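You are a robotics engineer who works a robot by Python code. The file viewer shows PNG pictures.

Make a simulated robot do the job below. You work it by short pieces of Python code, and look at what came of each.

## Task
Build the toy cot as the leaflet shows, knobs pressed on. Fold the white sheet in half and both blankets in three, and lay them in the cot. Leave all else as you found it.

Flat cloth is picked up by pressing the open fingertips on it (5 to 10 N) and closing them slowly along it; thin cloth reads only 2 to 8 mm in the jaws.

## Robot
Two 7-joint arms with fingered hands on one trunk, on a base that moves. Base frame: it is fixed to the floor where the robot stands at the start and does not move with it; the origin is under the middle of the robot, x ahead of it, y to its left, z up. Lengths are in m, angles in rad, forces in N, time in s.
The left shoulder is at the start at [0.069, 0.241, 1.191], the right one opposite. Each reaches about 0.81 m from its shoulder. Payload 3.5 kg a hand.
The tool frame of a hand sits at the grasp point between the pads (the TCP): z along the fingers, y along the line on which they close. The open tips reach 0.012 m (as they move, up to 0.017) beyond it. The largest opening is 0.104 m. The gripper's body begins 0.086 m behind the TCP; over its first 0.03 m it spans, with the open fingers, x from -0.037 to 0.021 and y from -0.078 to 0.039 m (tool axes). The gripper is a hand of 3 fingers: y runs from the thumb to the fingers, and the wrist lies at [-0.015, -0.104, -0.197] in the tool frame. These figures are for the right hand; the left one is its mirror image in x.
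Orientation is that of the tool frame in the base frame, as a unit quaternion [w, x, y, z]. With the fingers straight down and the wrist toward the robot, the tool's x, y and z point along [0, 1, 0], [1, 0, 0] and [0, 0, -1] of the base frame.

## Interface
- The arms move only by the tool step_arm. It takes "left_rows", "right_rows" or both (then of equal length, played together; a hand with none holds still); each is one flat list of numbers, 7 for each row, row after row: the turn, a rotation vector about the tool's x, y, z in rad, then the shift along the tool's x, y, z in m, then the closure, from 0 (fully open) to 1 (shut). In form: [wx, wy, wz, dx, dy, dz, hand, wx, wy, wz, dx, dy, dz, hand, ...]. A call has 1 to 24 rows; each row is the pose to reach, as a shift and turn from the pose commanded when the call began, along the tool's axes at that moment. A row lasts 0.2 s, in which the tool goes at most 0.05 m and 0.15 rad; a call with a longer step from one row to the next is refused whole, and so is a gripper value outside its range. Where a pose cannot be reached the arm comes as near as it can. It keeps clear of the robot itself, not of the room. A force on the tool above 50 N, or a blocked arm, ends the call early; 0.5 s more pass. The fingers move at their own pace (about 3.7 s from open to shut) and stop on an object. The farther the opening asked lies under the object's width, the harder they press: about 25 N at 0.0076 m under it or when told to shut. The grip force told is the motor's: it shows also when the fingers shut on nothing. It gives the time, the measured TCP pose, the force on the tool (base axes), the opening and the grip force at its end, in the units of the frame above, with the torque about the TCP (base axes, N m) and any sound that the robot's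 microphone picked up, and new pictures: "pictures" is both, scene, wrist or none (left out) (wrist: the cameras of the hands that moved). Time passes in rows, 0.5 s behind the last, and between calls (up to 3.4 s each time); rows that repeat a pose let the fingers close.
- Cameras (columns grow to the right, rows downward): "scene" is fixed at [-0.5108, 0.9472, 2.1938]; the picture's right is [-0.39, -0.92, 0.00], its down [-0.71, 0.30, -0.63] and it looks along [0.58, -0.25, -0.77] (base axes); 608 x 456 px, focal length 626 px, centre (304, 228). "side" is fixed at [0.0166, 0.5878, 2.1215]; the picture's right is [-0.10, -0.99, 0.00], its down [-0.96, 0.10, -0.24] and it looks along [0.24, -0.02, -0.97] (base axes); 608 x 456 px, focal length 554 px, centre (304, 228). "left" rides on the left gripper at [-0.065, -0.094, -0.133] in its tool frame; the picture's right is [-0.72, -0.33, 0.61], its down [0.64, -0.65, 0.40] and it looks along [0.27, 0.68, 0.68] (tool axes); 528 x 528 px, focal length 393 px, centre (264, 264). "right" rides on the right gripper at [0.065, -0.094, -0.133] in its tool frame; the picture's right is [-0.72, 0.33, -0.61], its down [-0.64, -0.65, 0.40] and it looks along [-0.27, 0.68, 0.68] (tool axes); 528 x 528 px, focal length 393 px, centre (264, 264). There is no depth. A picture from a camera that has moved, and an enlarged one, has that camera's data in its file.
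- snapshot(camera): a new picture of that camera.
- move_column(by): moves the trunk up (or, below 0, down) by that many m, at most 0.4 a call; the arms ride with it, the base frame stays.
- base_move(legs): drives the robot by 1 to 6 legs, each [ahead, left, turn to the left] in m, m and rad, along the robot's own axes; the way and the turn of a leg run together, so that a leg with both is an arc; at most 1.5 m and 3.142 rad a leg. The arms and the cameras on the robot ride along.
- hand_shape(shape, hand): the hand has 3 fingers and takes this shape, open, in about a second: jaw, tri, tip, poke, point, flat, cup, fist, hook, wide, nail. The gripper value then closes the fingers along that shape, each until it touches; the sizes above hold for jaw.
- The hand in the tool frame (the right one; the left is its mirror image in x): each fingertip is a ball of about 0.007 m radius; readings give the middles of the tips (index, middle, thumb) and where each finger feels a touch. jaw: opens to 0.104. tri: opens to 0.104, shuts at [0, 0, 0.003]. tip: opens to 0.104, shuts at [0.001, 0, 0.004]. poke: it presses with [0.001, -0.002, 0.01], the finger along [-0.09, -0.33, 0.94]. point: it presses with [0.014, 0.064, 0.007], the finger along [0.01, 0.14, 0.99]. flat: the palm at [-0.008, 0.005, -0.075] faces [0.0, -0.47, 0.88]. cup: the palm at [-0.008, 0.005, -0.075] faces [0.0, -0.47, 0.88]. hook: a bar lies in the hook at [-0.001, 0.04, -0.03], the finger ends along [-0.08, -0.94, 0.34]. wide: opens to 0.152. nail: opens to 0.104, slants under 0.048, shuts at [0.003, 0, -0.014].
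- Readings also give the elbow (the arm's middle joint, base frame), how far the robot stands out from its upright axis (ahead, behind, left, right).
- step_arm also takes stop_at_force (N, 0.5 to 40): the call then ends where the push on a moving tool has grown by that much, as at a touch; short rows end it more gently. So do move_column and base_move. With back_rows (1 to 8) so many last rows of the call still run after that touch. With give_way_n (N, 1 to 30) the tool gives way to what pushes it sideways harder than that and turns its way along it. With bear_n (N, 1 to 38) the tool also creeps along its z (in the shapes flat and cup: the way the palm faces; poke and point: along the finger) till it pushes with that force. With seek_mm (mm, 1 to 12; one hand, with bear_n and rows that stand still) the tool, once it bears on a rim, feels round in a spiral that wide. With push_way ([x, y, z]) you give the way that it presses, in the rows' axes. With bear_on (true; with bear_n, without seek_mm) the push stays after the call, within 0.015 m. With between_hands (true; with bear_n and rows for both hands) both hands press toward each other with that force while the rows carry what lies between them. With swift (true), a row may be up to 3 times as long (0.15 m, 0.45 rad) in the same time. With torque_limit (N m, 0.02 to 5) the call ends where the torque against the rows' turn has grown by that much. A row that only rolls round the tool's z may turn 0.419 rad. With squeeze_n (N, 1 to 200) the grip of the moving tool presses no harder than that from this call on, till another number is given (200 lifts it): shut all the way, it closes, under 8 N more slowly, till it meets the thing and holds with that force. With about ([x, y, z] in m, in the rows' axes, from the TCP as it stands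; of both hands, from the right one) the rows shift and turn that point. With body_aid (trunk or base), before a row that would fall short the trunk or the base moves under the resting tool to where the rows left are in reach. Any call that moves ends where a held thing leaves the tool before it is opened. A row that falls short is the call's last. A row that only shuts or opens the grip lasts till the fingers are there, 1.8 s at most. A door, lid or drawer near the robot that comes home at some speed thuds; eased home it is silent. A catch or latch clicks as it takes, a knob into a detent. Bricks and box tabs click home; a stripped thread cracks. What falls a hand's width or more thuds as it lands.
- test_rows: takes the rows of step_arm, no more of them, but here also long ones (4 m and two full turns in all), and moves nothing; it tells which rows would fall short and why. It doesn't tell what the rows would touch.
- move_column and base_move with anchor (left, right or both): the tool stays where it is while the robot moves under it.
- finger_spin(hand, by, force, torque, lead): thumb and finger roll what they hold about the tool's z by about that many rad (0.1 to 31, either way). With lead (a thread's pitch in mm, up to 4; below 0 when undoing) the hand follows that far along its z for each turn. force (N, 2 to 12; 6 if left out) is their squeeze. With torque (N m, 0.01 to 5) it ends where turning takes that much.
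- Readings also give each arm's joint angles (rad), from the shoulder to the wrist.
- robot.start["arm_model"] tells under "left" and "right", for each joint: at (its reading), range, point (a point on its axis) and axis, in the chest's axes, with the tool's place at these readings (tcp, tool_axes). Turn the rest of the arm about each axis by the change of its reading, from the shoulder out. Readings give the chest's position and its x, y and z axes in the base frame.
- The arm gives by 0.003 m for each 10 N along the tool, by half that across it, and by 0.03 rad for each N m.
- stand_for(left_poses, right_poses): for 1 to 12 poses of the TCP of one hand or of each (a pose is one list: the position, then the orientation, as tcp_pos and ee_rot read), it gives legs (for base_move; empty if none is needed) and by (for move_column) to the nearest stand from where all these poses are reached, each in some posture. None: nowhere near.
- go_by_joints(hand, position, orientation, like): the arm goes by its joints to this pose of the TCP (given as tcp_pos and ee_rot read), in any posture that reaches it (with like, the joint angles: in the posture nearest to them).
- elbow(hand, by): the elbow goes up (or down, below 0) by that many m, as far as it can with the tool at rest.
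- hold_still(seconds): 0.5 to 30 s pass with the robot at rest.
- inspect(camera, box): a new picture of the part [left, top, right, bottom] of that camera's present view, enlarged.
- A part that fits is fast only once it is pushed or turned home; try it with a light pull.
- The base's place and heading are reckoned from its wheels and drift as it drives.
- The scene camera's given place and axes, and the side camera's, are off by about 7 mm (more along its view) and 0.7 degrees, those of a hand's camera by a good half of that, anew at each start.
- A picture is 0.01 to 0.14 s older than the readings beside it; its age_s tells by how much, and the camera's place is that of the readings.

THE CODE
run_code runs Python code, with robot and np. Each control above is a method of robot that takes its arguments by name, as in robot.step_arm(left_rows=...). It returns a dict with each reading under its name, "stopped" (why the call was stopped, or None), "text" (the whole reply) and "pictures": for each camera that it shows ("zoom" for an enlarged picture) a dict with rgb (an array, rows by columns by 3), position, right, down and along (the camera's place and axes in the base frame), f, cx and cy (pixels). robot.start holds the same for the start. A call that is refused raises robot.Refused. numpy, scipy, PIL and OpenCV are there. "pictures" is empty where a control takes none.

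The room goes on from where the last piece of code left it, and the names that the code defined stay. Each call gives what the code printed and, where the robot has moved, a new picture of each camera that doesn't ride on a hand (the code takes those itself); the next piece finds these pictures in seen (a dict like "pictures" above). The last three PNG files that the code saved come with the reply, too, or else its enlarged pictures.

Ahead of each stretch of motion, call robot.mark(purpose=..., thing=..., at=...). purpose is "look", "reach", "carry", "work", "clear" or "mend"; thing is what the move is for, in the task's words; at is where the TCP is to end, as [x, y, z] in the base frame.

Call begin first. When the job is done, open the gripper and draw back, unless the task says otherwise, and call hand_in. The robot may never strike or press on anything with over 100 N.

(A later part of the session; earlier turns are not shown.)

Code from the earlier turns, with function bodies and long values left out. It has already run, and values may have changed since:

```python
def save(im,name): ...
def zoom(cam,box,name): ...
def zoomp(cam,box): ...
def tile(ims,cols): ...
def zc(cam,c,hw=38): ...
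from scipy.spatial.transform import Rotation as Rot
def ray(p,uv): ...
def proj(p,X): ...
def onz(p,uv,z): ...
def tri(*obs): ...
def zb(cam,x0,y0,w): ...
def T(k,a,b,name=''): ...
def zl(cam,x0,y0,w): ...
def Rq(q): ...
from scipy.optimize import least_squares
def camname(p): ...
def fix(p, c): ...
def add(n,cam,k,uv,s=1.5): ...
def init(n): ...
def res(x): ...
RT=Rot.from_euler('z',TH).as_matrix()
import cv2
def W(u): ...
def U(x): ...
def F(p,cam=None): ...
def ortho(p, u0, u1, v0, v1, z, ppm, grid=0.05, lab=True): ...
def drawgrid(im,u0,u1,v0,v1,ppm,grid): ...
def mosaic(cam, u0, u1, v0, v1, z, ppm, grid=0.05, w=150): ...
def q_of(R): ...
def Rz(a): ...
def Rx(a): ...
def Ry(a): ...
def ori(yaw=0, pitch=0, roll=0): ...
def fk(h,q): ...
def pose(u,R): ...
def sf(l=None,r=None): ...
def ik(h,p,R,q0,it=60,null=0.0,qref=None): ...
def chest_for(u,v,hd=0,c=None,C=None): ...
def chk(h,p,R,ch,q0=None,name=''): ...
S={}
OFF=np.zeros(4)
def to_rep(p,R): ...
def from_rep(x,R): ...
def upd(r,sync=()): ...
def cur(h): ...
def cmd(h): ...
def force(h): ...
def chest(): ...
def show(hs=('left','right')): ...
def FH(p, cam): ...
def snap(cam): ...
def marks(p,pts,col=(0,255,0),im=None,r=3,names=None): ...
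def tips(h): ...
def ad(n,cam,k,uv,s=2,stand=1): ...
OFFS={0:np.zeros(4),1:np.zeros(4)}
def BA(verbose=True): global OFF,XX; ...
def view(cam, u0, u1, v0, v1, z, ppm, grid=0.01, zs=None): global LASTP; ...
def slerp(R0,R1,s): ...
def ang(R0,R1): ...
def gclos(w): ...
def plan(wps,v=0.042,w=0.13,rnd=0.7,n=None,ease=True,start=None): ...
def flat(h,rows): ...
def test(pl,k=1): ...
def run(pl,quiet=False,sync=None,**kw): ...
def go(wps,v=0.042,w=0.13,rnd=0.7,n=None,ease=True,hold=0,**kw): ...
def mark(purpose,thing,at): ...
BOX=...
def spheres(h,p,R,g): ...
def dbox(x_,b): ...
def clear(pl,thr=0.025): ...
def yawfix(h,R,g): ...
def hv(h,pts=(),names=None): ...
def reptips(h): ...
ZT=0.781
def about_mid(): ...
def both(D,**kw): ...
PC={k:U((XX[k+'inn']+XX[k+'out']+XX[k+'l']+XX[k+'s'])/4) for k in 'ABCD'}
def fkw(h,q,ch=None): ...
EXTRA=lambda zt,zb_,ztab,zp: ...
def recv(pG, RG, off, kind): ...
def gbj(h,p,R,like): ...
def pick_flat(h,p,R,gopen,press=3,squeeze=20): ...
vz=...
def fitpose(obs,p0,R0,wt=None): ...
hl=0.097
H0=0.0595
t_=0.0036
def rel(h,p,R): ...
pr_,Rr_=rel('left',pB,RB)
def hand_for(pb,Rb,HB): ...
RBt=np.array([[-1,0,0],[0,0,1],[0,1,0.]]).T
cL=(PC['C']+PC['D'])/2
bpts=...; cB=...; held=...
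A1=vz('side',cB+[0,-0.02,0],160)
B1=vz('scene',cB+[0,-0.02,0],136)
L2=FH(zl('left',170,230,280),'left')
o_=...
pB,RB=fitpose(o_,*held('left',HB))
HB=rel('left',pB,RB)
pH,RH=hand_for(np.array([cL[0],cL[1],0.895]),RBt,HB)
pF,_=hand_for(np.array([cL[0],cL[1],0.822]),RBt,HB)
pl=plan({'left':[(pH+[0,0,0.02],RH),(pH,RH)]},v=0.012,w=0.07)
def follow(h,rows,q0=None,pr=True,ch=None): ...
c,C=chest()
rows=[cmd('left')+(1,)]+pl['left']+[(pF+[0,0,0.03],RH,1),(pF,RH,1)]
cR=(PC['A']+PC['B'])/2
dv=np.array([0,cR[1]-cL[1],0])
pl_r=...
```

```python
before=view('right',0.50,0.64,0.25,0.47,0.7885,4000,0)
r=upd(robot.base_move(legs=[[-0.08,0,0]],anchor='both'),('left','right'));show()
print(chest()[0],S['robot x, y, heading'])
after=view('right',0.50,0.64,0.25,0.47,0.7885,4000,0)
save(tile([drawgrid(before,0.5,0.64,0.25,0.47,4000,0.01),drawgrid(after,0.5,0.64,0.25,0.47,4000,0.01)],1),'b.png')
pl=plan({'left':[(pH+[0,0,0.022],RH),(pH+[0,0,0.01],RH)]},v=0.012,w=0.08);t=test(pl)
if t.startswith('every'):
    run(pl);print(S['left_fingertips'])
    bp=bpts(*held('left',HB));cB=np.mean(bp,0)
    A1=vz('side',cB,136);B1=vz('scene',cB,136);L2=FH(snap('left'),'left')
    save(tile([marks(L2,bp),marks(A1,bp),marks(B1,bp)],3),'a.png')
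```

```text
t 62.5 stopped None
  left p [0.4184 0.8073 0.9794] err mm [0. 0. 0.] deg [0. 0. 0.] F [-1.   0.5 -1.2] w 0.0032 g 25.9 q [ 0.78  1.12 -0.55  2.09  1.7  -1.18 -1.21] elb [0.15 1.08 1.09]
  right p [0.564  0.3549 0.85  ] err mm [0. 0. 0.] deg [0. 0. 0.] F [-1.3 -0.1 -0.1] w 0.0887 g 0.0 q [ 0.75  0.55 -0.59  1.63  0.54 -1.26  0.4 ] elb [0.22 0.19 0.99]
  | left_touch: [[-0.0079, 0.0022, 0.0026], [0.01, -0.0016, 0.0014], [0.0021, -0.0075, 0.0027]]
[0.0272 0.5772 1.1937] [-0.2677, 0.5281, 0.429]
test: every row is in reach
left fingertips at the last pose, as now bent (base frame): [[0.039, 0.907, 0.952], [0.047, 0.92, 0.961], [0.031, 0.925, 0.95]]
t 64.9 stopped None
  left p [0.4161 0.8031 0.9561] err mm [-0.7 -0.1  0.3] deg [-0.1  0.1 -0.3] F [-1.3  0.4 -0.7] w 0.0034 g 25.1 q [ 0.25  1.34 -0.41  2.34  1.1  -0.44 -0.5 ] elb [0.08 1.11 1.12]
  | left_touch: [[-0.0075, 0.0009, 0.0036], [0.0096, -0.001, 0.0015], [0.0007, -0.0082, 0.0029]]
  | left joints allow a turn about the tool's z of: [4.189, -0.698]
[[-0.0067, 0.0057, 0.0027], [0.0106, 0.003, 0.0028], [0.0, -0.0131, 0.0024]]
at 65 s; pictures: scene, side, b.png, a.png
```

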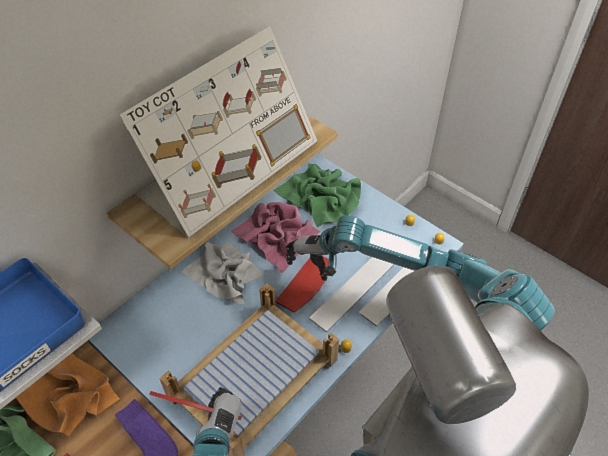

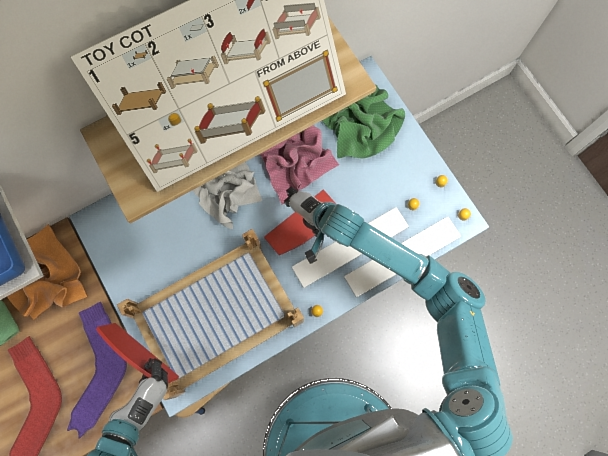

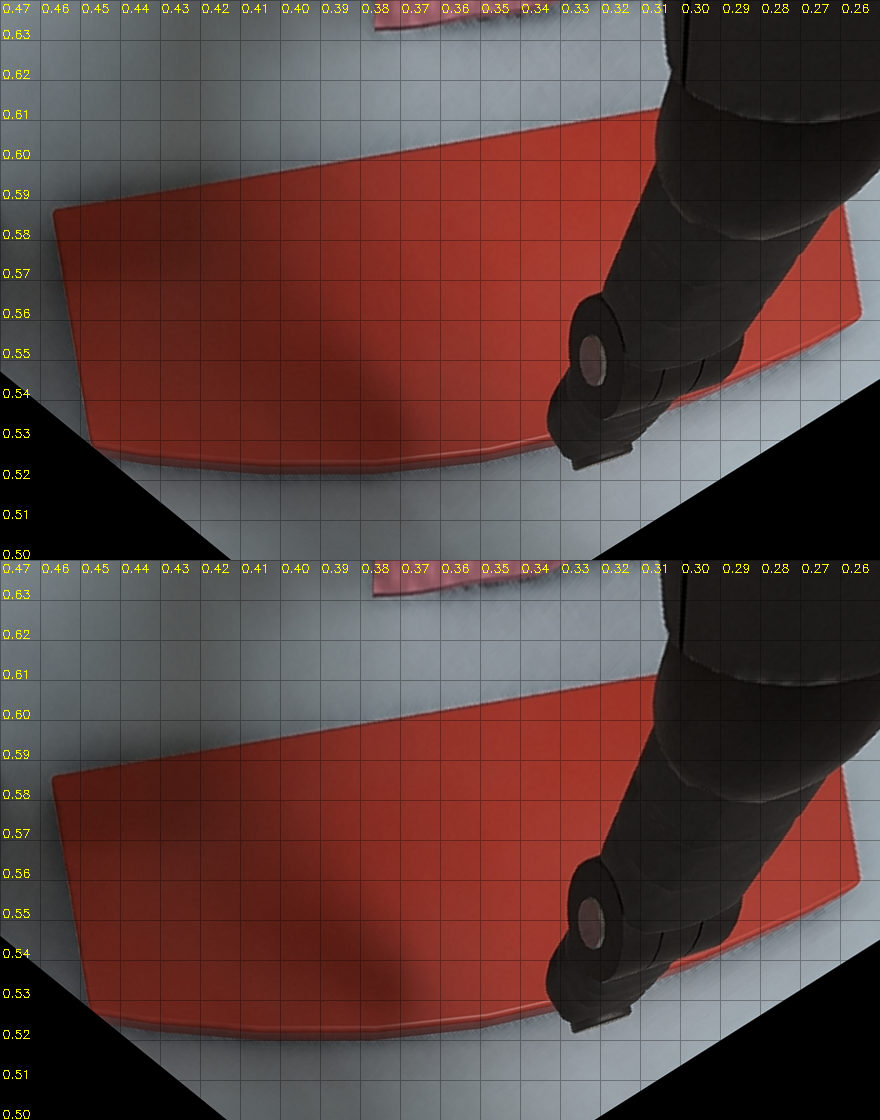

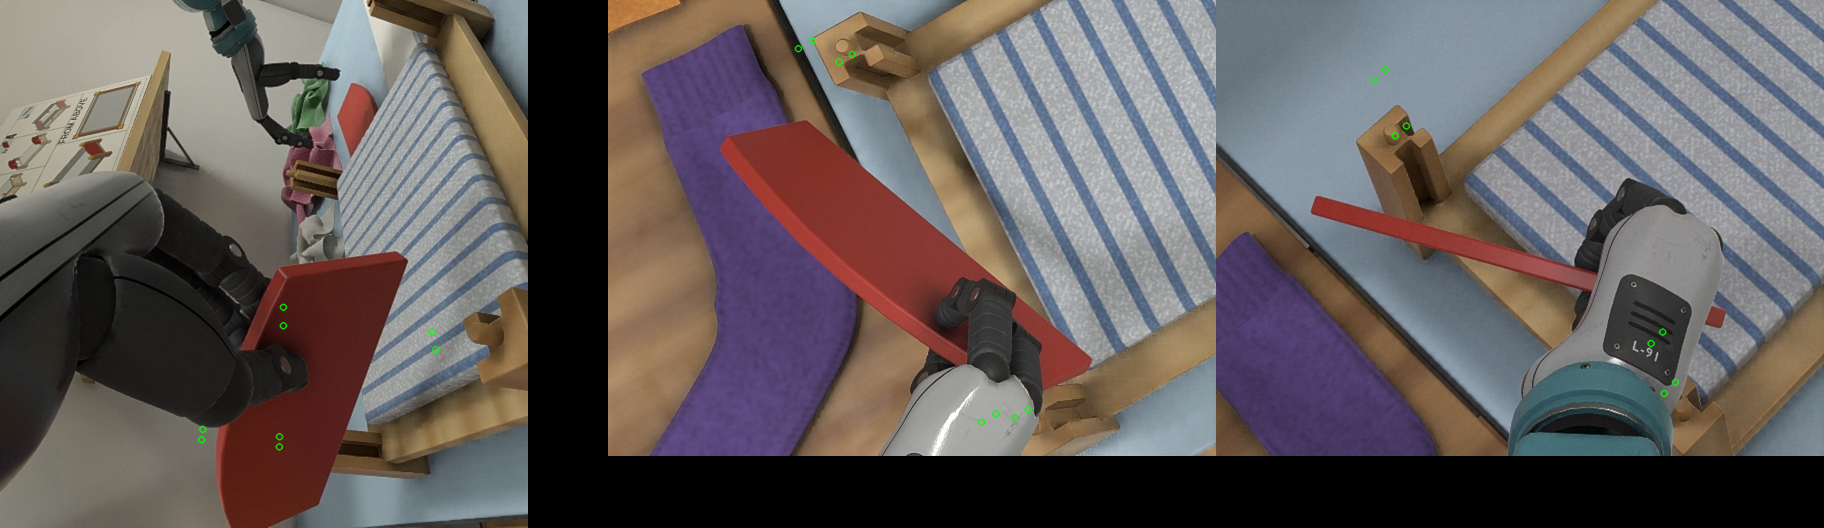

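```python
OFF=OFF+np.array([-0.0015,0.0003,0,0]);OFFS[2]=OFF.copy()
lib4='''
def board_model(kind):
    if kind=='red':
        xs=np.linspace(-0.097,0.097,9);P=[(x_,0.0597+0.0175*(1-(x_/0.097)**2)) for x_ in xs]+[(-0.097,0),(0.097,0)]
    else: P=[(-0.152,0),(0.152,0),(0.152,0.0597),(-0.152,0.0597)]
    return np.array([(a,b,s*0.0037) for a,b in P for s in(-1,1)])
def redmask(im):
    f=cv2.GaussianBlur(im.astype(np.float32),(0,0),0.7);return ((f[...,0]+4)/(f[...,1]+4)>1.85)&(f[...,2]<f[...,1]*1.18+4)&(f[...,2]>f[...,1]*0.68)&(f[...,0]>55)
def hullsd(uv,pts):
    hh=cv2.convexHull(uv.astype(np.float32),returnPoints=False).ravel();Hh=uv[hh];c=Hh.mean(0)
    e=np.roll(Hh,-1,0)-Hh;n=np.c_[e[:,1],-e[:,0]];n/=np.linalg.norm(n,axis=1)[:,None]+1e-12
    n*=np.sign(((Hh-c)*n).sum(1))[:,None]
    return (pts@n.T-(Hh*n).sum(1)).max(1)
def silfit(pics,kind,p0,R0,maskf=redmask,gate=0.012,name='a.png'):
    M=board_model(kind);data=[]
    for pic in pics:
        m=maskf(pic['rgb']).astype(np.uint8);m=cv2.morphologyEx(m,cv2.MORPH_OPEN,np.ones((3,3),np.uint8))
        sc=np.linalg.norm(W(p0)-pic['position'])/pic['f'];uv=proj(pic,(p0+M@R0.T)@RT.T)
        cs=[c_[:,0,:]+0.5 for c_ in cv2.findContours(m,cv2.RETR_EXTERNAL,cv2.CHAIN_APPROX_NONE)[0] if cv2.contourArea(c_)>60]
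        cs=[c_ for c_ in cs if np.median(hullsd(uv,c_))*sc<gate]
        if not cs: continue
        pts=np.concatenate(cs);pts=pts[hullsd(uv,pts)*sc<gate*2]
        keep=(hullsd(pts,pts)>-1.6)&(pts.min(1)>3)&(pts[:,0]<m.shape[1]-3)&(pts[:,1]<m.shape[0]-3)
        dark=cv2.dilate(((pic['rgb'].max(2)<70)&(m==0)).astype(np.uint8),np.ones((5,5),np.uint8));dark=cv2.dilate(cv2.erode(dark,np.ones((9,9),np.uint8)),np.ones((7,7),np.uint8))
        keep&=dark[pts[:,1].astype(int),pts[:,0].astype(int)]==0
        pts=pts[keep];pts=pts[::max(1,len(pts)//200)];data.append((pic,pts,sc))
    def res(x):
        R=Rot.from_rotvec(x[3:]*10).as_matrix()@R0;X=(p0+x[:3]+M@R.T)@RT.T;r=[]
        for pic,pts,sc in data:
            d=(hullsd(proj(pic,X),pts)+0.5)*sc*1000;r.append(d*(0.5 if sc<0.0005 and pic['rgb'].shape[1]==528 else 1))
        return np.r_[np.concatenate(r),x*30]
    x=np.zeros(6)
    for fs,ls in ((3,'soft_l1'),(1,'cauchy'),(0.5,'cauchy')): s=least_squares(res,x,loss=ls,f_scale=fs,diff_step=None,x_scale=0.001);x=s.x
    p,R=p0+x[:3],Rot.from_rotvec(x[3:]*10).as_matrix()@R0;ims=[]
    for pic,pts,sc in data:
        im=np.ascontiguousarray(pic['rgb'].copy());uv=proj(pic,(p+M@R.T)@RT.T)
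        cv2.polylines(im,[np.round((cv2.convexHull(uv.astype(np.float32))-0.5)*16).astype(np.int32)],True,(0,255,0),1,cv2.LINE_AA,4);ims.append(im)
    print('fit median mm',np.round(np.median(np.abs(s.fun)),2),[len(d[1]) for d in data]);save(tile(ims,3),name)
    return p,R
'''
exec(lib4)
upd(S,('left','right'))
HB0=(pr_,Rr_)
A1=vz('side',cB+[0,0.02,0],136);B1=vz('scene',cB+[0,0.02,0],136);L2=FH(snap('left'),'left')
pB,RB=silfit([L2,A1,B1],'red',*held('left',HB0),gate=0.03)
HB=rel('left',pB,RB);print(pB,RB,HB,sep='\n');print('TCP in board frame',RB.T@(cur('left')[0]-pB))
```

```text
fit median mm 0.27 [214, 209, 277]
[0.4679 0.808  0.8979]
[[-0.9095 -0.0117 -0.4154]
 [-0.3912  0.3612  0.8464]
 [ 0.1402  0.9324 -0.3331]]
(array([ 0.0106, -0.0085,  0.076 ]), array([[-0.7763,  0.6096, -0.1607],
       [ 0.157 , -0.0599, -0.9858],
       [-0.6105, -0.7905, -0.0492]]))
TCP in board frame [ 0.056   0.0531 -0.0029]
at 65 s; pictures: a.png
```

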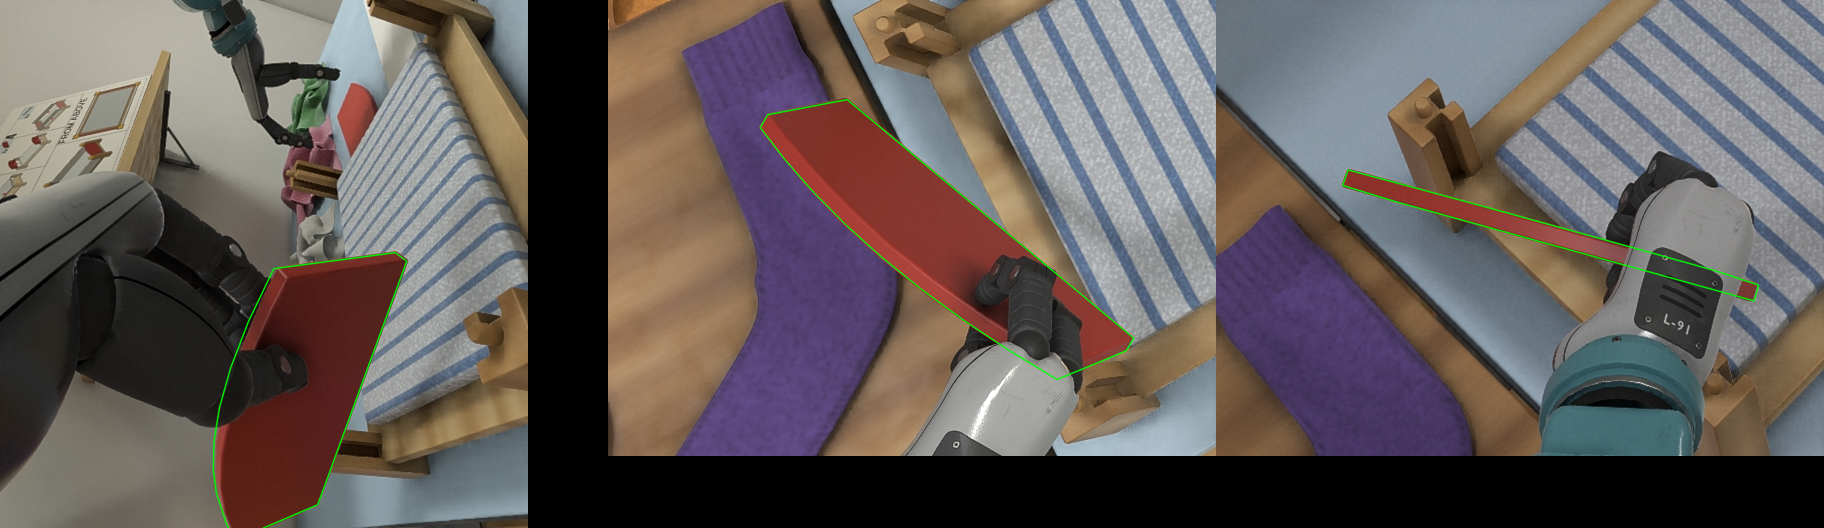

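```python
pH,RH=hand_for(np.array([cL[0],cL[1],0.897]),RBt,HB);print(pH,RH)
p_,R_=cmd('left')
pl=plan({'left':[((p_+pH)/2+[0,0,0.018],slerp(R_,RH,0.5)),(pH+[0,0,0.008],RH),(pH,RH)]},v=0.01,w=0.07,rnd=0.4)
for p,R,_ in pl['left']:
    b_=np.array(bpts(p+R@HB[0],R@HB[1]));print(np.round(b_[:,2].min(),3),end=' ')
t=test(pl)
def look_board(h,kind,HB,gate=0.02,cams=None,w=136,maskf=redmask):
    p,R=held(h,HB);cB=p+R@[0,0.035,0]
    pics=[FH(snap(c),c) for c in (cams or [h])]+[vz('side',cB,w),vz('scene',cB,w)]
    p,R=silfit(pics,kind,p,R,gate=gate,maskf=maskf);hl_=0.097 if kind=='red' else 0.152
    print('bottom ends',p+R@[hl_,0,0],p+R@[-hl_,0,0],'up',R[:,1]);return p,R
if t.startswith('every'):
    run(pl);print(S['left_fingertips'])
    pB,RB=look_board('left','red',HB);print(PC)
```

```text
[0.4193 0.8062 0.9501] [[ 0.7763 -0.157   0.6105]
 [-0.1607 -0.9858 -0.0492]
 [ 0.6096 -0.0599 -0.7905]]
0.885 0.891 0.897 0.903 0.908 0.909 0.908 0.907 0.905 0.9 0.897 test: every row is in reach
left fingertips at the last pose, as now bent (base frame): [[0.036, 0.913, 0.943], [0.048, 0.918, 0.955], [0.036, 0.932, 0.948]]
t 67.5 stopped None
  left p [0.4198 0.8063 0.9502] err mm [0.5 0.2 0.2] deg [ 0.4 -0.1  0.6] F [-1.2  0.9  0.1] w 0.0032 g 25.4 q [ 0.58  1.23 -0.56  2.24  1.45 -0.87 -1.21] elb [0.11 1.1  1.1 ]
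  | left_touch: [[-0.0082, 0.002, 0.0027], [0.0098, -0.0011, 0.0016], [0.0007, -0.0081, 0.003]]
  | left joints allow a turn about the tool's z of: [3.665, -1.396]
[[-0.0067, 0.0057, 0.0027], [0.0106, 0.003, 0.0028], [0.0, -0.0131, 0.0024]]
fit median mm 0.2 [271, 287, 293]
bottom ends [0.3775 0.8095 0.8981] [0.5714 0.8103 0.8977] up [0.002  0.0122 0.9999]
{'A': array([0.5801, 0.4889, 0.8857]), 'B': array([0.3703, 0.4891, 0.8857]), 'C': array([0.3704, 0.809 , 0.8857]), 'D': array([0.5801, 0.8091, 0.8856])}
at 68 s; pictures: scene, side, a.png
```

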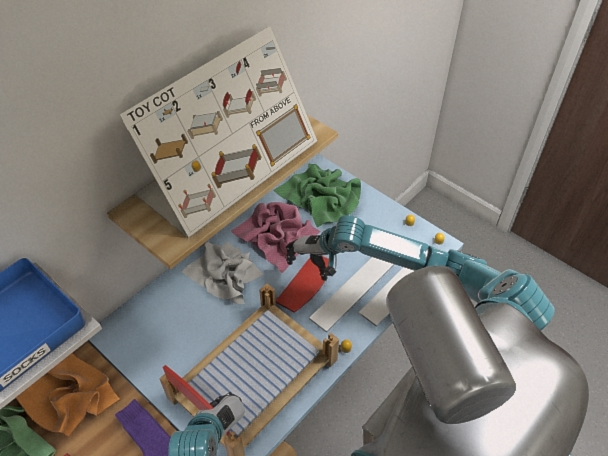

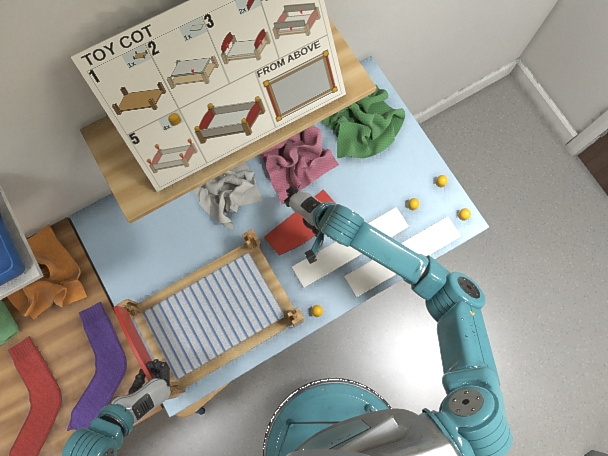

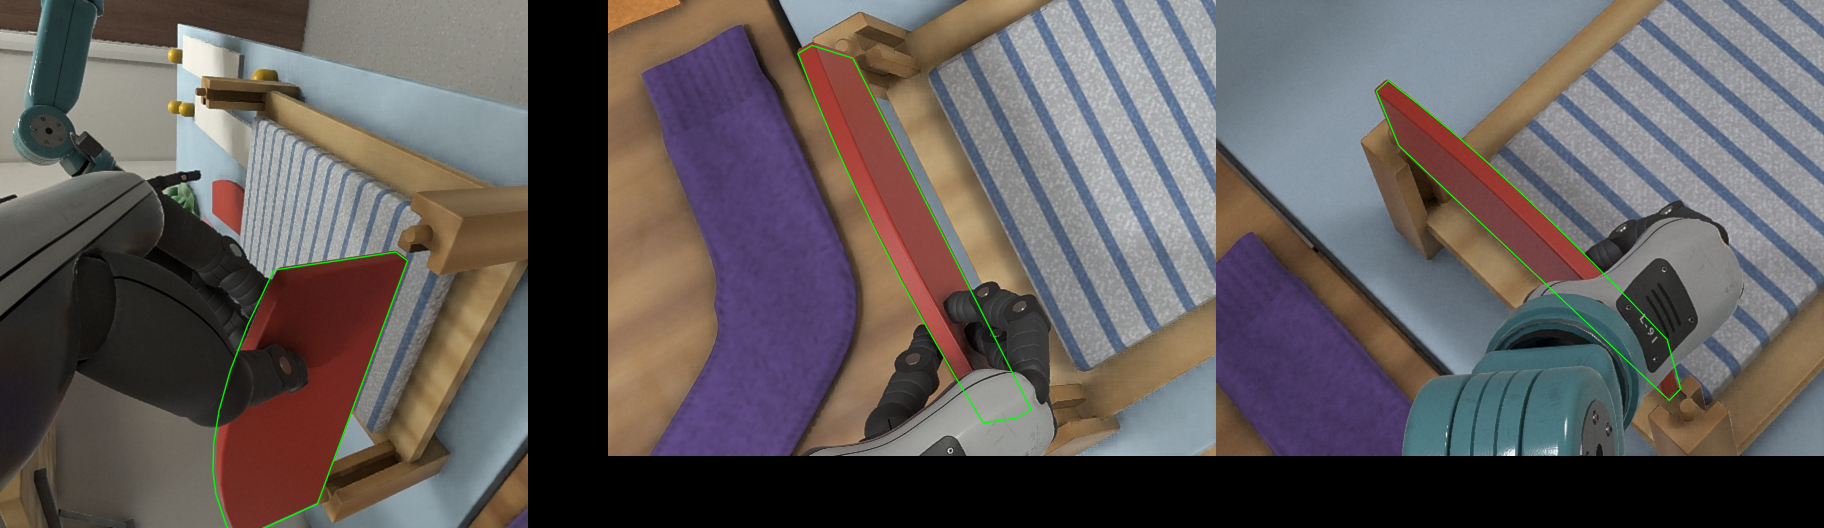

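```python
def corrected(h,pB,RB,pb,Rb):
    # commanded hand pose that brings the measured board pose to the wanted one
    pc,Rc=cmd(h);D=Rb@RB.T;return pb+D@(pc-pB),D@Rc
wp=[corrected('left',pB,RB,np.array([cL[0],cL[1],z]),RBt) for z in (0.892,0.875,0.834)]
r=go({'left':wp},v=[0.004,0.005,0.006],rnd=0,ease=False,stop_at_force=4)
HB=rel('left',pB,RB) if False else HB
pB2,RB2=look_board('left','red',HB)
```

```text
t 70.2 stopped stopped in row 10 (left hand): the force on the tool changed by as much as was asked; the commanded pose now lies on the row's line, as far along as the tool got
  left p [0.4197 0.8057 0.907 ] err mm [0. 0. 0.] deg [0. 0. 0.] F [-3.1  0.4  0.5] w 0.0028 g 24.6 q [ 0.5   1.2  -0.61  2.2   1.38 -0.79 -1.28] elb [0.11 1.09 1.08]
  | left_touch: [[-0.0087, 0.0027, 0.0043], [0.0091, -0.0007, 0.0009], [-0.0004, -0.0087, 0.0033]]
  | left joints allow a turn about the tool's z of: [3.665, -1.745]
  | stopped in row 10 (left hand): the force on the tool changed by as much as was asked; the commanded pose now lies on the row's line, as far along as the tool got
fit median mm 0.31 [262, 290, 300]
bottom ends [0.3896 0.8095 0.8475] [0.5801 0.8062 0.8841] up [-0.1886  0.0145  0.9819]
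at 70 s; pictures: scene, side, a.png
```

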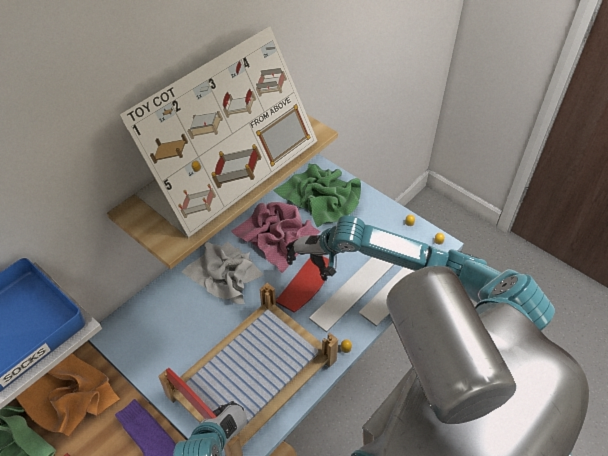

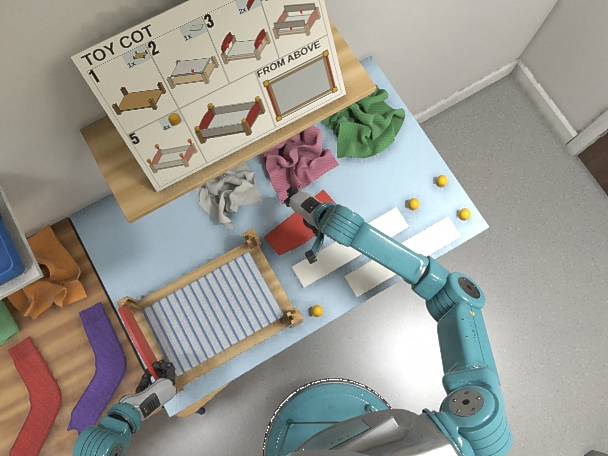

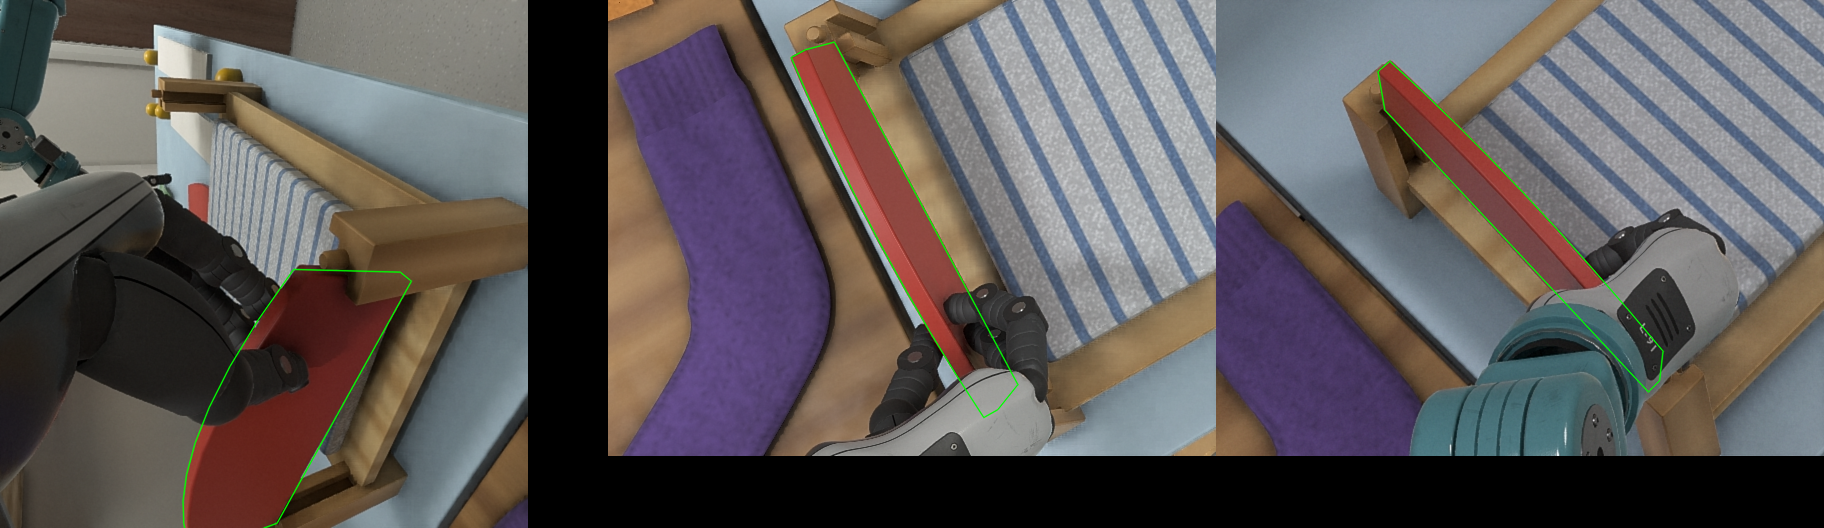

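```python
def posts(ks='ABCD',cams=('side','scene'),z=0.8857,hw=0.022,name='a.png'):
    ims=[]
    for c in cams:
        for k in ks:
            u,v,_=PC[k];im=view(c,u-hw,u+hw,v-hw,v+hw,z,180/hw,0.005)
            s=180/hw;cv2.rectangle(im,(int((hw-0.014)*s),int((hw-0.014)*s)),(int((hw+0.014)*s),int((hw+0.014)*s)),(0,255,0),1);ims.append(im)
    save(tile(ims,len(ks)),name)
posts()
```

```text
at 70 s; pictures: a.png
```

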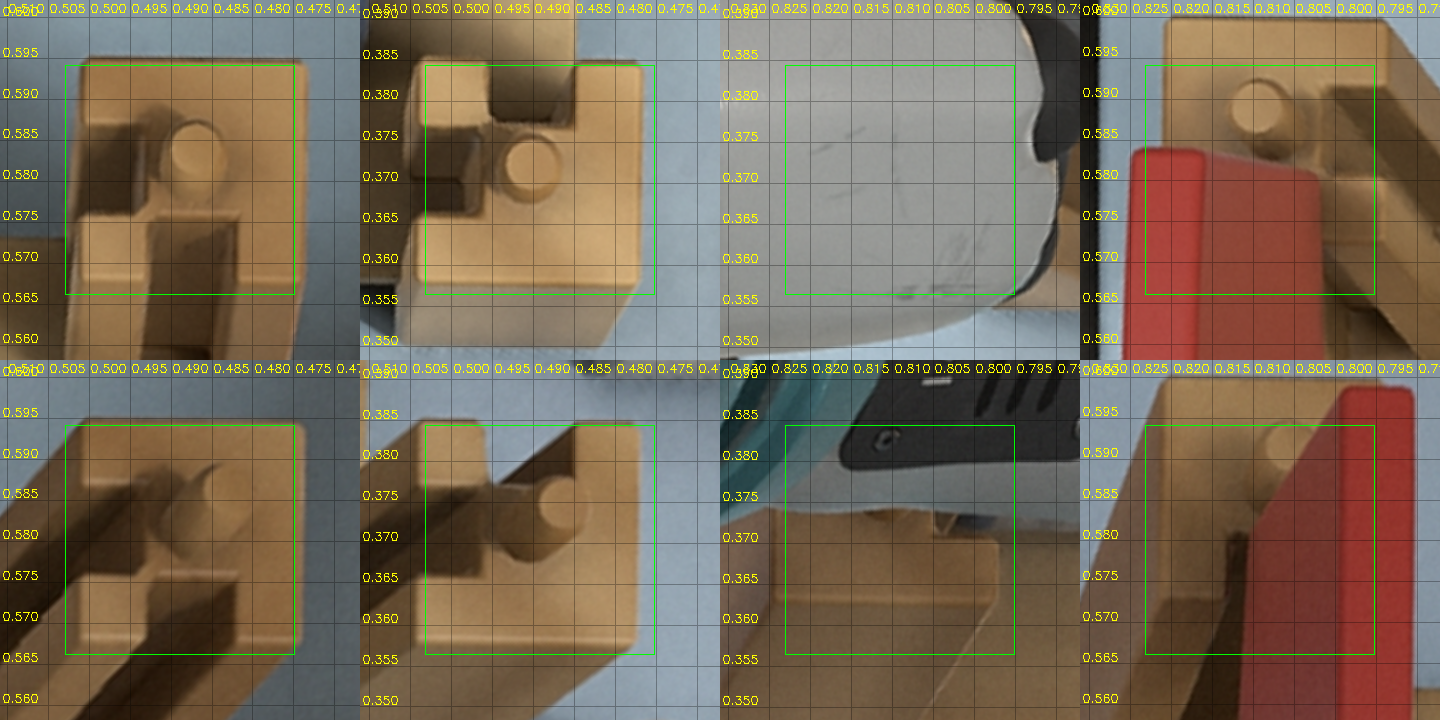

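```python
def setcot(c,yaw):
    global COT,PC
    COT=(np.array(c,float),yaw)
    for k,(a,b) in dict(A=(1,-1),B=(-1,-1),C=(-1,1),D=(1,1)).items():
        PC[k]=np.r_[c,0.8857]+Rz(yaw)@[a*0.105,b*0.16,0];q=PC[k];BOX[k]=([q[0]-0.014,q[1]-0.014,ZT],[q[0]+0.014,q[1]+0.014,0.896])
setcot([0.4786,0.6488],-0.95);print(PC)
cL=(PC['C']+PC['D'])/2;RBt=Rz(COT[1])@np.array([[-1,0,0],[0,0,1],[0,1,0.]]).T
mark('mend','red end board',[0.425,0.807,0.89])
HB=rel('left',pB2,RB2)
tl=lambda d: Ry(-d)@RBt
print(tl(2)[:,0])
wp=[corrected('left',pB2,RB2,np.array([cL[0]+du,cL[1],z]),tl(d)) for du,z,d in ((0.0005,0.875,6),(-0.0003,0.8825,1.5),(-0.0003,0.874,0.5))]
r=go({'left':wp},v=0.005,w=0.04,rnd=0.3,ease=False,stop_at_force=4)
pB,RB=look_board('left','red',HB);posts(name='b.png')
```

```text
{'A': array([0.5809, 0.4871, 0.8857]), 'B': array([0.371 , 0.4906, 0.8857]), 'C': array([0.3763, 0.8105, 0.8857]), 'D': array([0.5862, 0.807 , 0.8857])}
[-0.9993  0.0166 -0.0349]
t 72.0 stopped None
  left p [0.4261 0.805  0.9264] err mm [ 1.8 -0.8  0.2] deg [-0.1  0.  -0.1] F [-0.3  0.6  0. ] w 0.0028 g 24.7 q [ 0.7   1.1  -0.63  2.09  1.52 -1.08 -1.21] elb [0.15 1.08 1.07]
  | left_touch: [[-0.0063, 0.0026, 0.0027], [0.0092, -0.0002, 0.0016], [0.0002, -0.0085, 0.0027]]
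  | left joints allow a turn about the tool's z of: [3.491, -2.618]
fit median mm 0.31 [380, 203, 298]
bottom ends [0.381  0.8077 0.8743] [0.5747 0.8076 0.8625] up [0.0605 0.0047 0.9982]
at 72 s; pictures: scene, side, a.png, b.png
```

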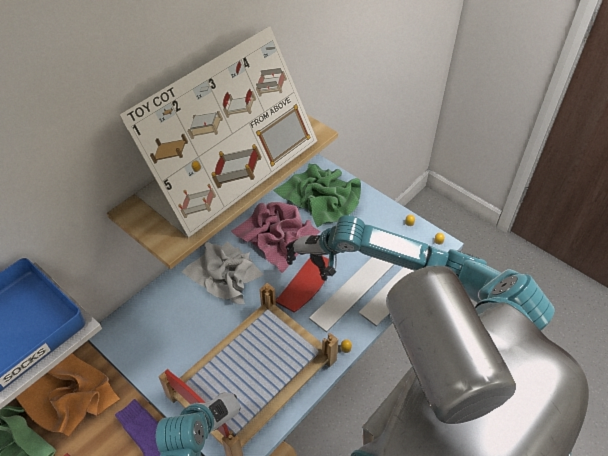

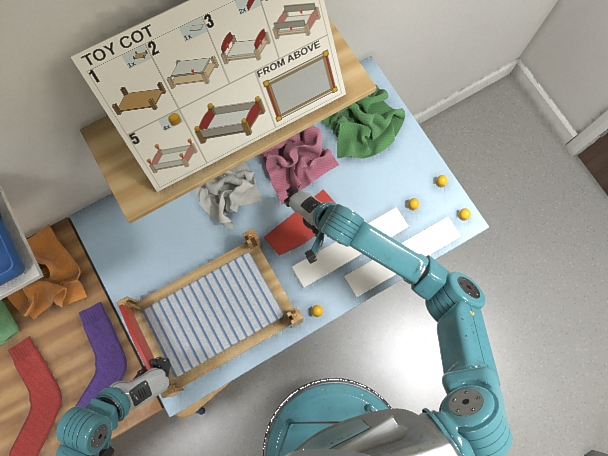

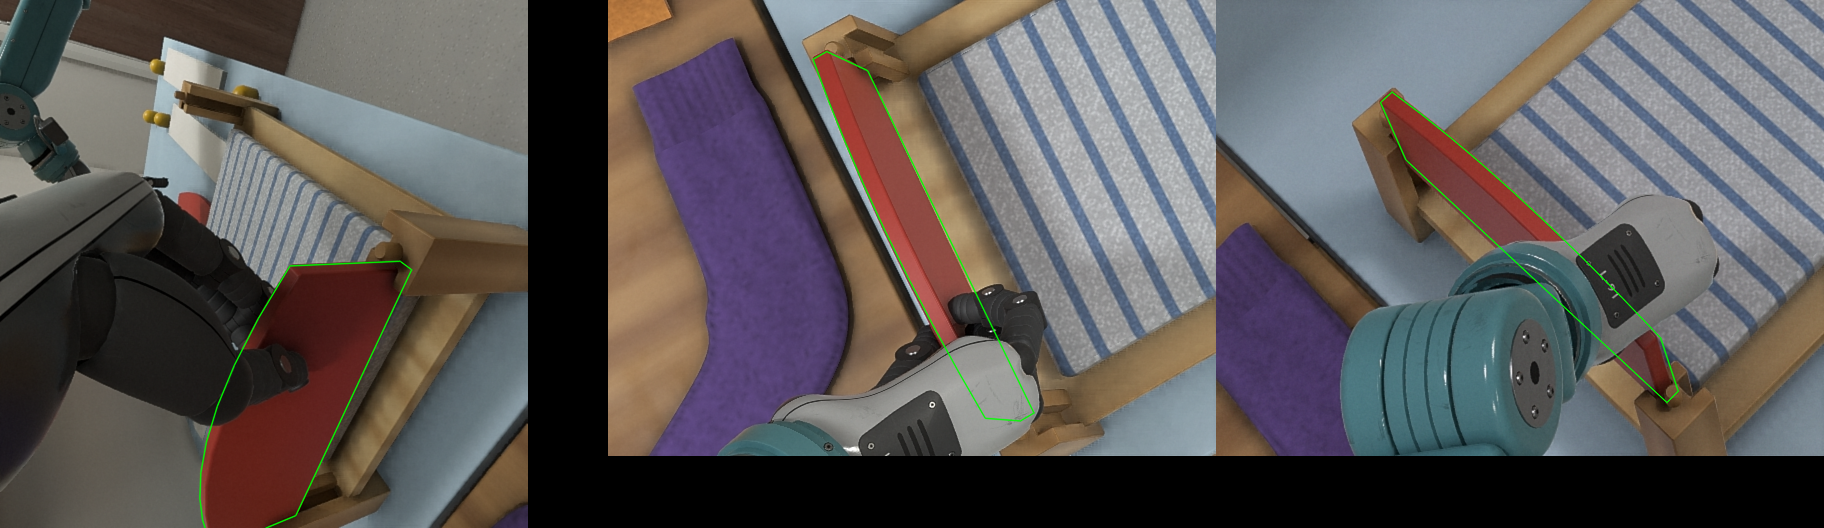

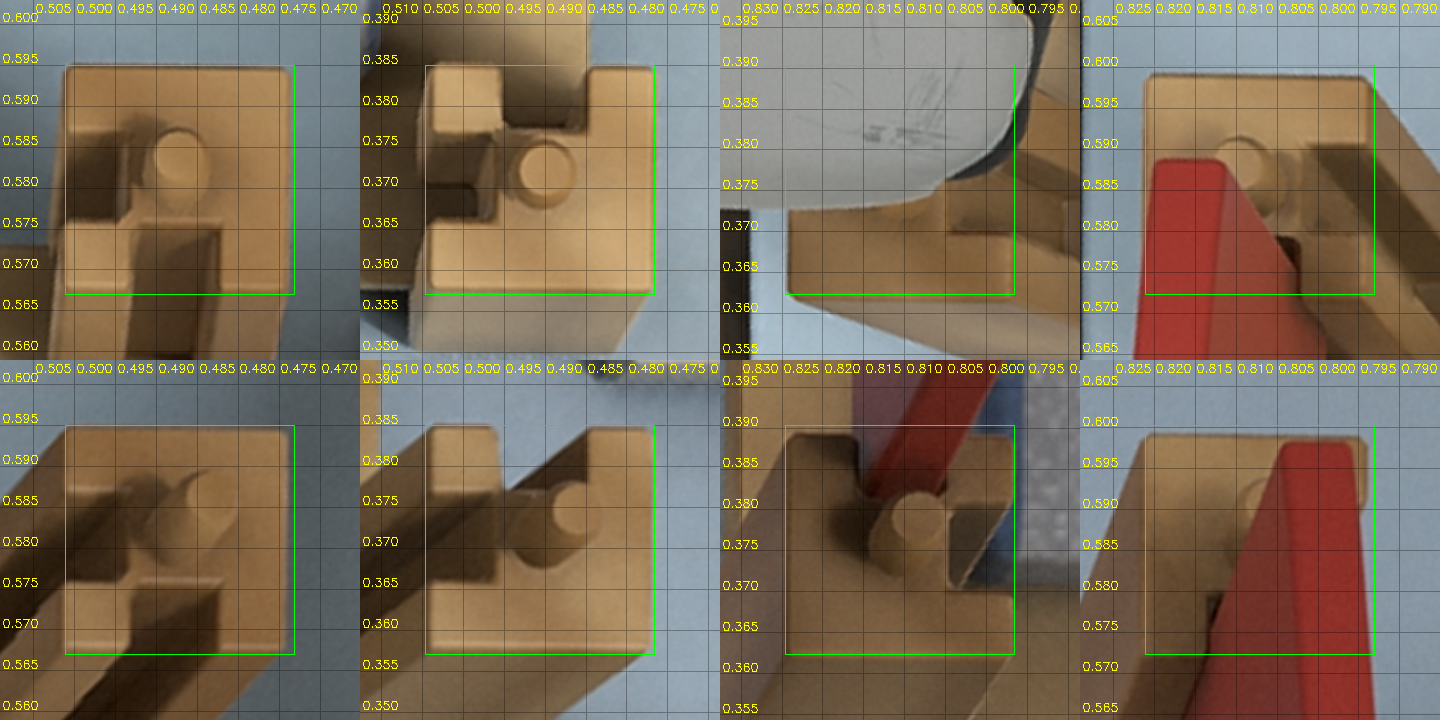

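```python
mark('carry','red end board',[0.425,0.807,0.885])
setcot([0.4781,0.6488],-0.8);cL=(PC['C']+PC['D'])/2;RBt=Rz(COT[1])@np.array([[-1,0,0],[0,0,1],[0,1,0.]]).T
HB=rel('left',pB,RB)
wp=[corrected('left',pB,RB,np.array([cL[0],cL[1]-0.0005,z]),tl(d)) for z,d in ((0.858,0),(0.828,0))]
clear({'left':[w_+(0.95,) for w_ in wp]},0.02)
r=go({'left':wp},v=0.006,w=0.04,rnd=0.3,ease=False,stop_at_force=4)
pB,RB=look_board('left','red',HB)
```

```text
rows 2 close: {('left', 'C'): (0.0014, 'fing', 1)}
t 74.1 stopped None
  left p [0.4244 0.8065 0.8825] err mm [ 1.  -0.5  0. ] deg [-0.1  0.3  0.2] F [-0.7  0.3 -0.3] w 0.0028 g 25.1 q [ 0.58  1.1  -0.66  2.08  1.43 -0.94 -1.31] elb [0.13 1.08 1.06]
  | left_touch: [[-0.0052, 0.0027, 0.0041], [0.009, -0.0017, 0.0018], [0.0005, -0.0084, 0.003]]
  | left joints allow a turn about the tool's z of: [3.491, -1.92]
fit median mm 0.26 [340, 216, 76]
bottom ends [0.3817 0.8092 0.8296] [0.5756 0.8069 0.8225] up [0.0367 0.0226 0.9991]
at 74 s; pictures: scene, side, a.png
```

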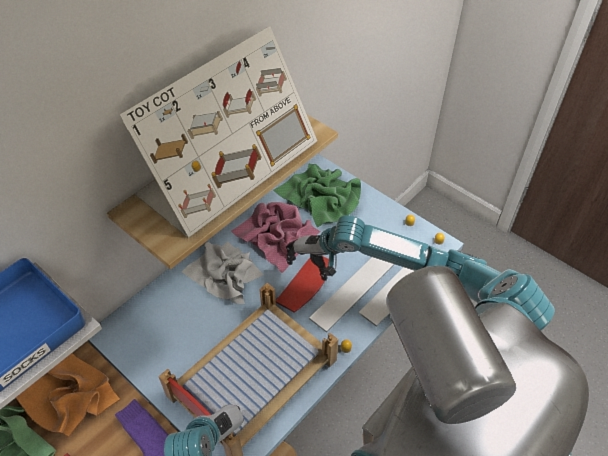

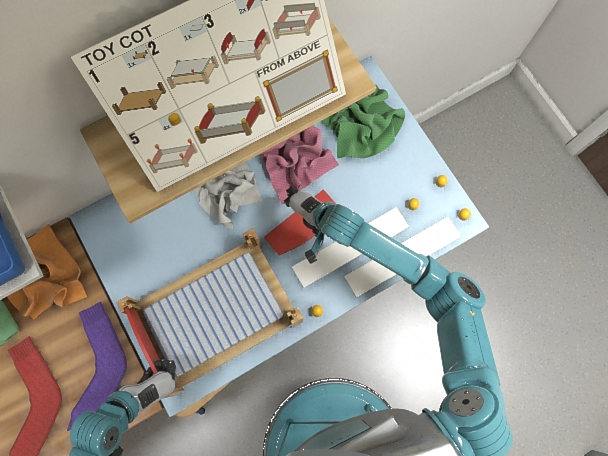

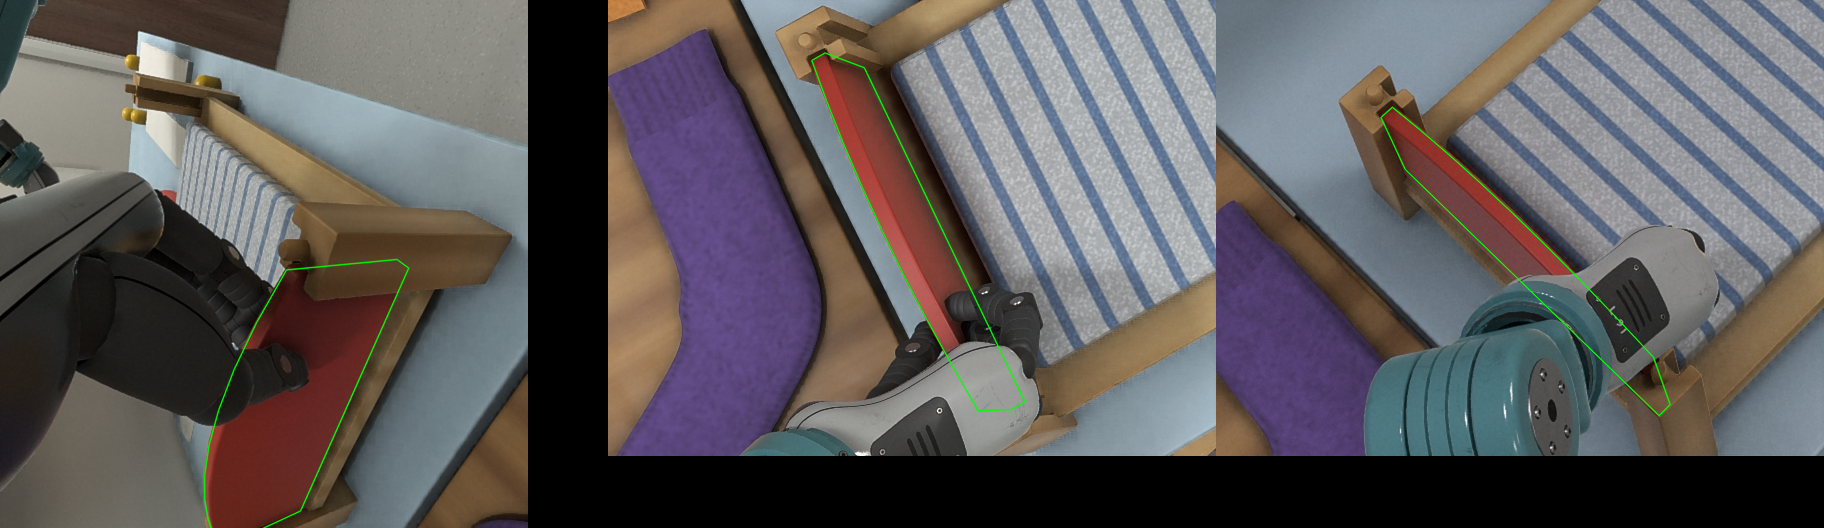

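```python
mark('clear','red end board',[0.42,0.98,0.97])
p,R=cmd('left');go_=gclos(0.03)
run({'left':[(p,R,go_)]},quiet=True)
r=go({'left':[(p+[0.004,0,0.035],R),([0.43,0.87,0.97],slerp(R,ori(-50,10),0.5)),([0.42,0.98,0.97],ori(-50,10))]},v=[0.018,0.04,0.04],rnd=0.5)
pB,RB=silfit([vz('side',pB,136),vz('scene',pB,136)],'red',pB,RB);print(pB+RB@[hl,0,0],pB-RB@[hl,0,0],RB[:,1])
cR=(PC['A']+PC['B'])/2
RGi=Rz(COT[1])@np.array([[1,0,0],[0,0,-1],[0,1,0.]]).T
stt={'right':(np.array([0.5648,0.3544,0.791]),ori(9.5),1.0)}
pI=np.array([cR[0],cR[1]-0.0065,0.897+0.04])
pl=plan({'right':[([0.56,0.35,0.84],ori(9.5)),([0.51,0.36,0.93],slerp(ori(9.5),RGi,0.45)),(pI+[0,-0.04,0.02],RGi),(pI,RGi),(pI-[0,0,0.06],RGi)]},start=stt)
clear(pl,0.03);o=follow('right',[stt['right']]+pl['right']);test({'right':[stt['right']]+pl['right']})
```

```text
t 78.4 stopped None
  left p [0.4212 0.9791 0.9703] err mm [ 1.2 -0.9  0.3] deg [-0.2  0.3 -0. ] F [-0.5  0.3 -1. ] w 0.0295 g 0.1 q [ 0.4   1.6  -0.42  1.78  2.23 -0.83 -1.  ] elb [0.07 1.12 1.19]
  | left joints allow a turn about the tool's z of: [2.618, -1.047]
fit median mm 0.3 [228, 91]
[0.3876 0.818  0.803 ] [0.5798 0.8107 0.8277] [-0.129  -0.0452  0.9906]
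rows 23 close: {('right', 'table'): (0.0133, 'tip', 0), ('right', 'plate'): (0.0243, 'fing', 22)}
right q..,err,elbow
[[ 0.83  0.6  -0.58  1.62  0.76 -1.45  0.66  0.    0.23  0.18  1.01]
 [ 1.02  0.75 -0.71  1.53  1.32 -1.55  1.23  0.    0.25  0.15  1.06]
 [ 0.96  0.82 -0.79  1.55  1.75 -1.36  1.77  0.    0.23  0.13  1.06]
 [ 0.77  0.71 -0.83  1.51  1.76 -1.11  1.92  0.    0.21  0.16  1.01]]
test: every row is in reach
right fingertips at the last pose, as now bent (base frame): [[0.227, 0.653, 0.827], [0.211, 0.647, 0.826], [0.222, 0.65, 0.929]]
at 78 s; pictures: scene, side, a.png
```

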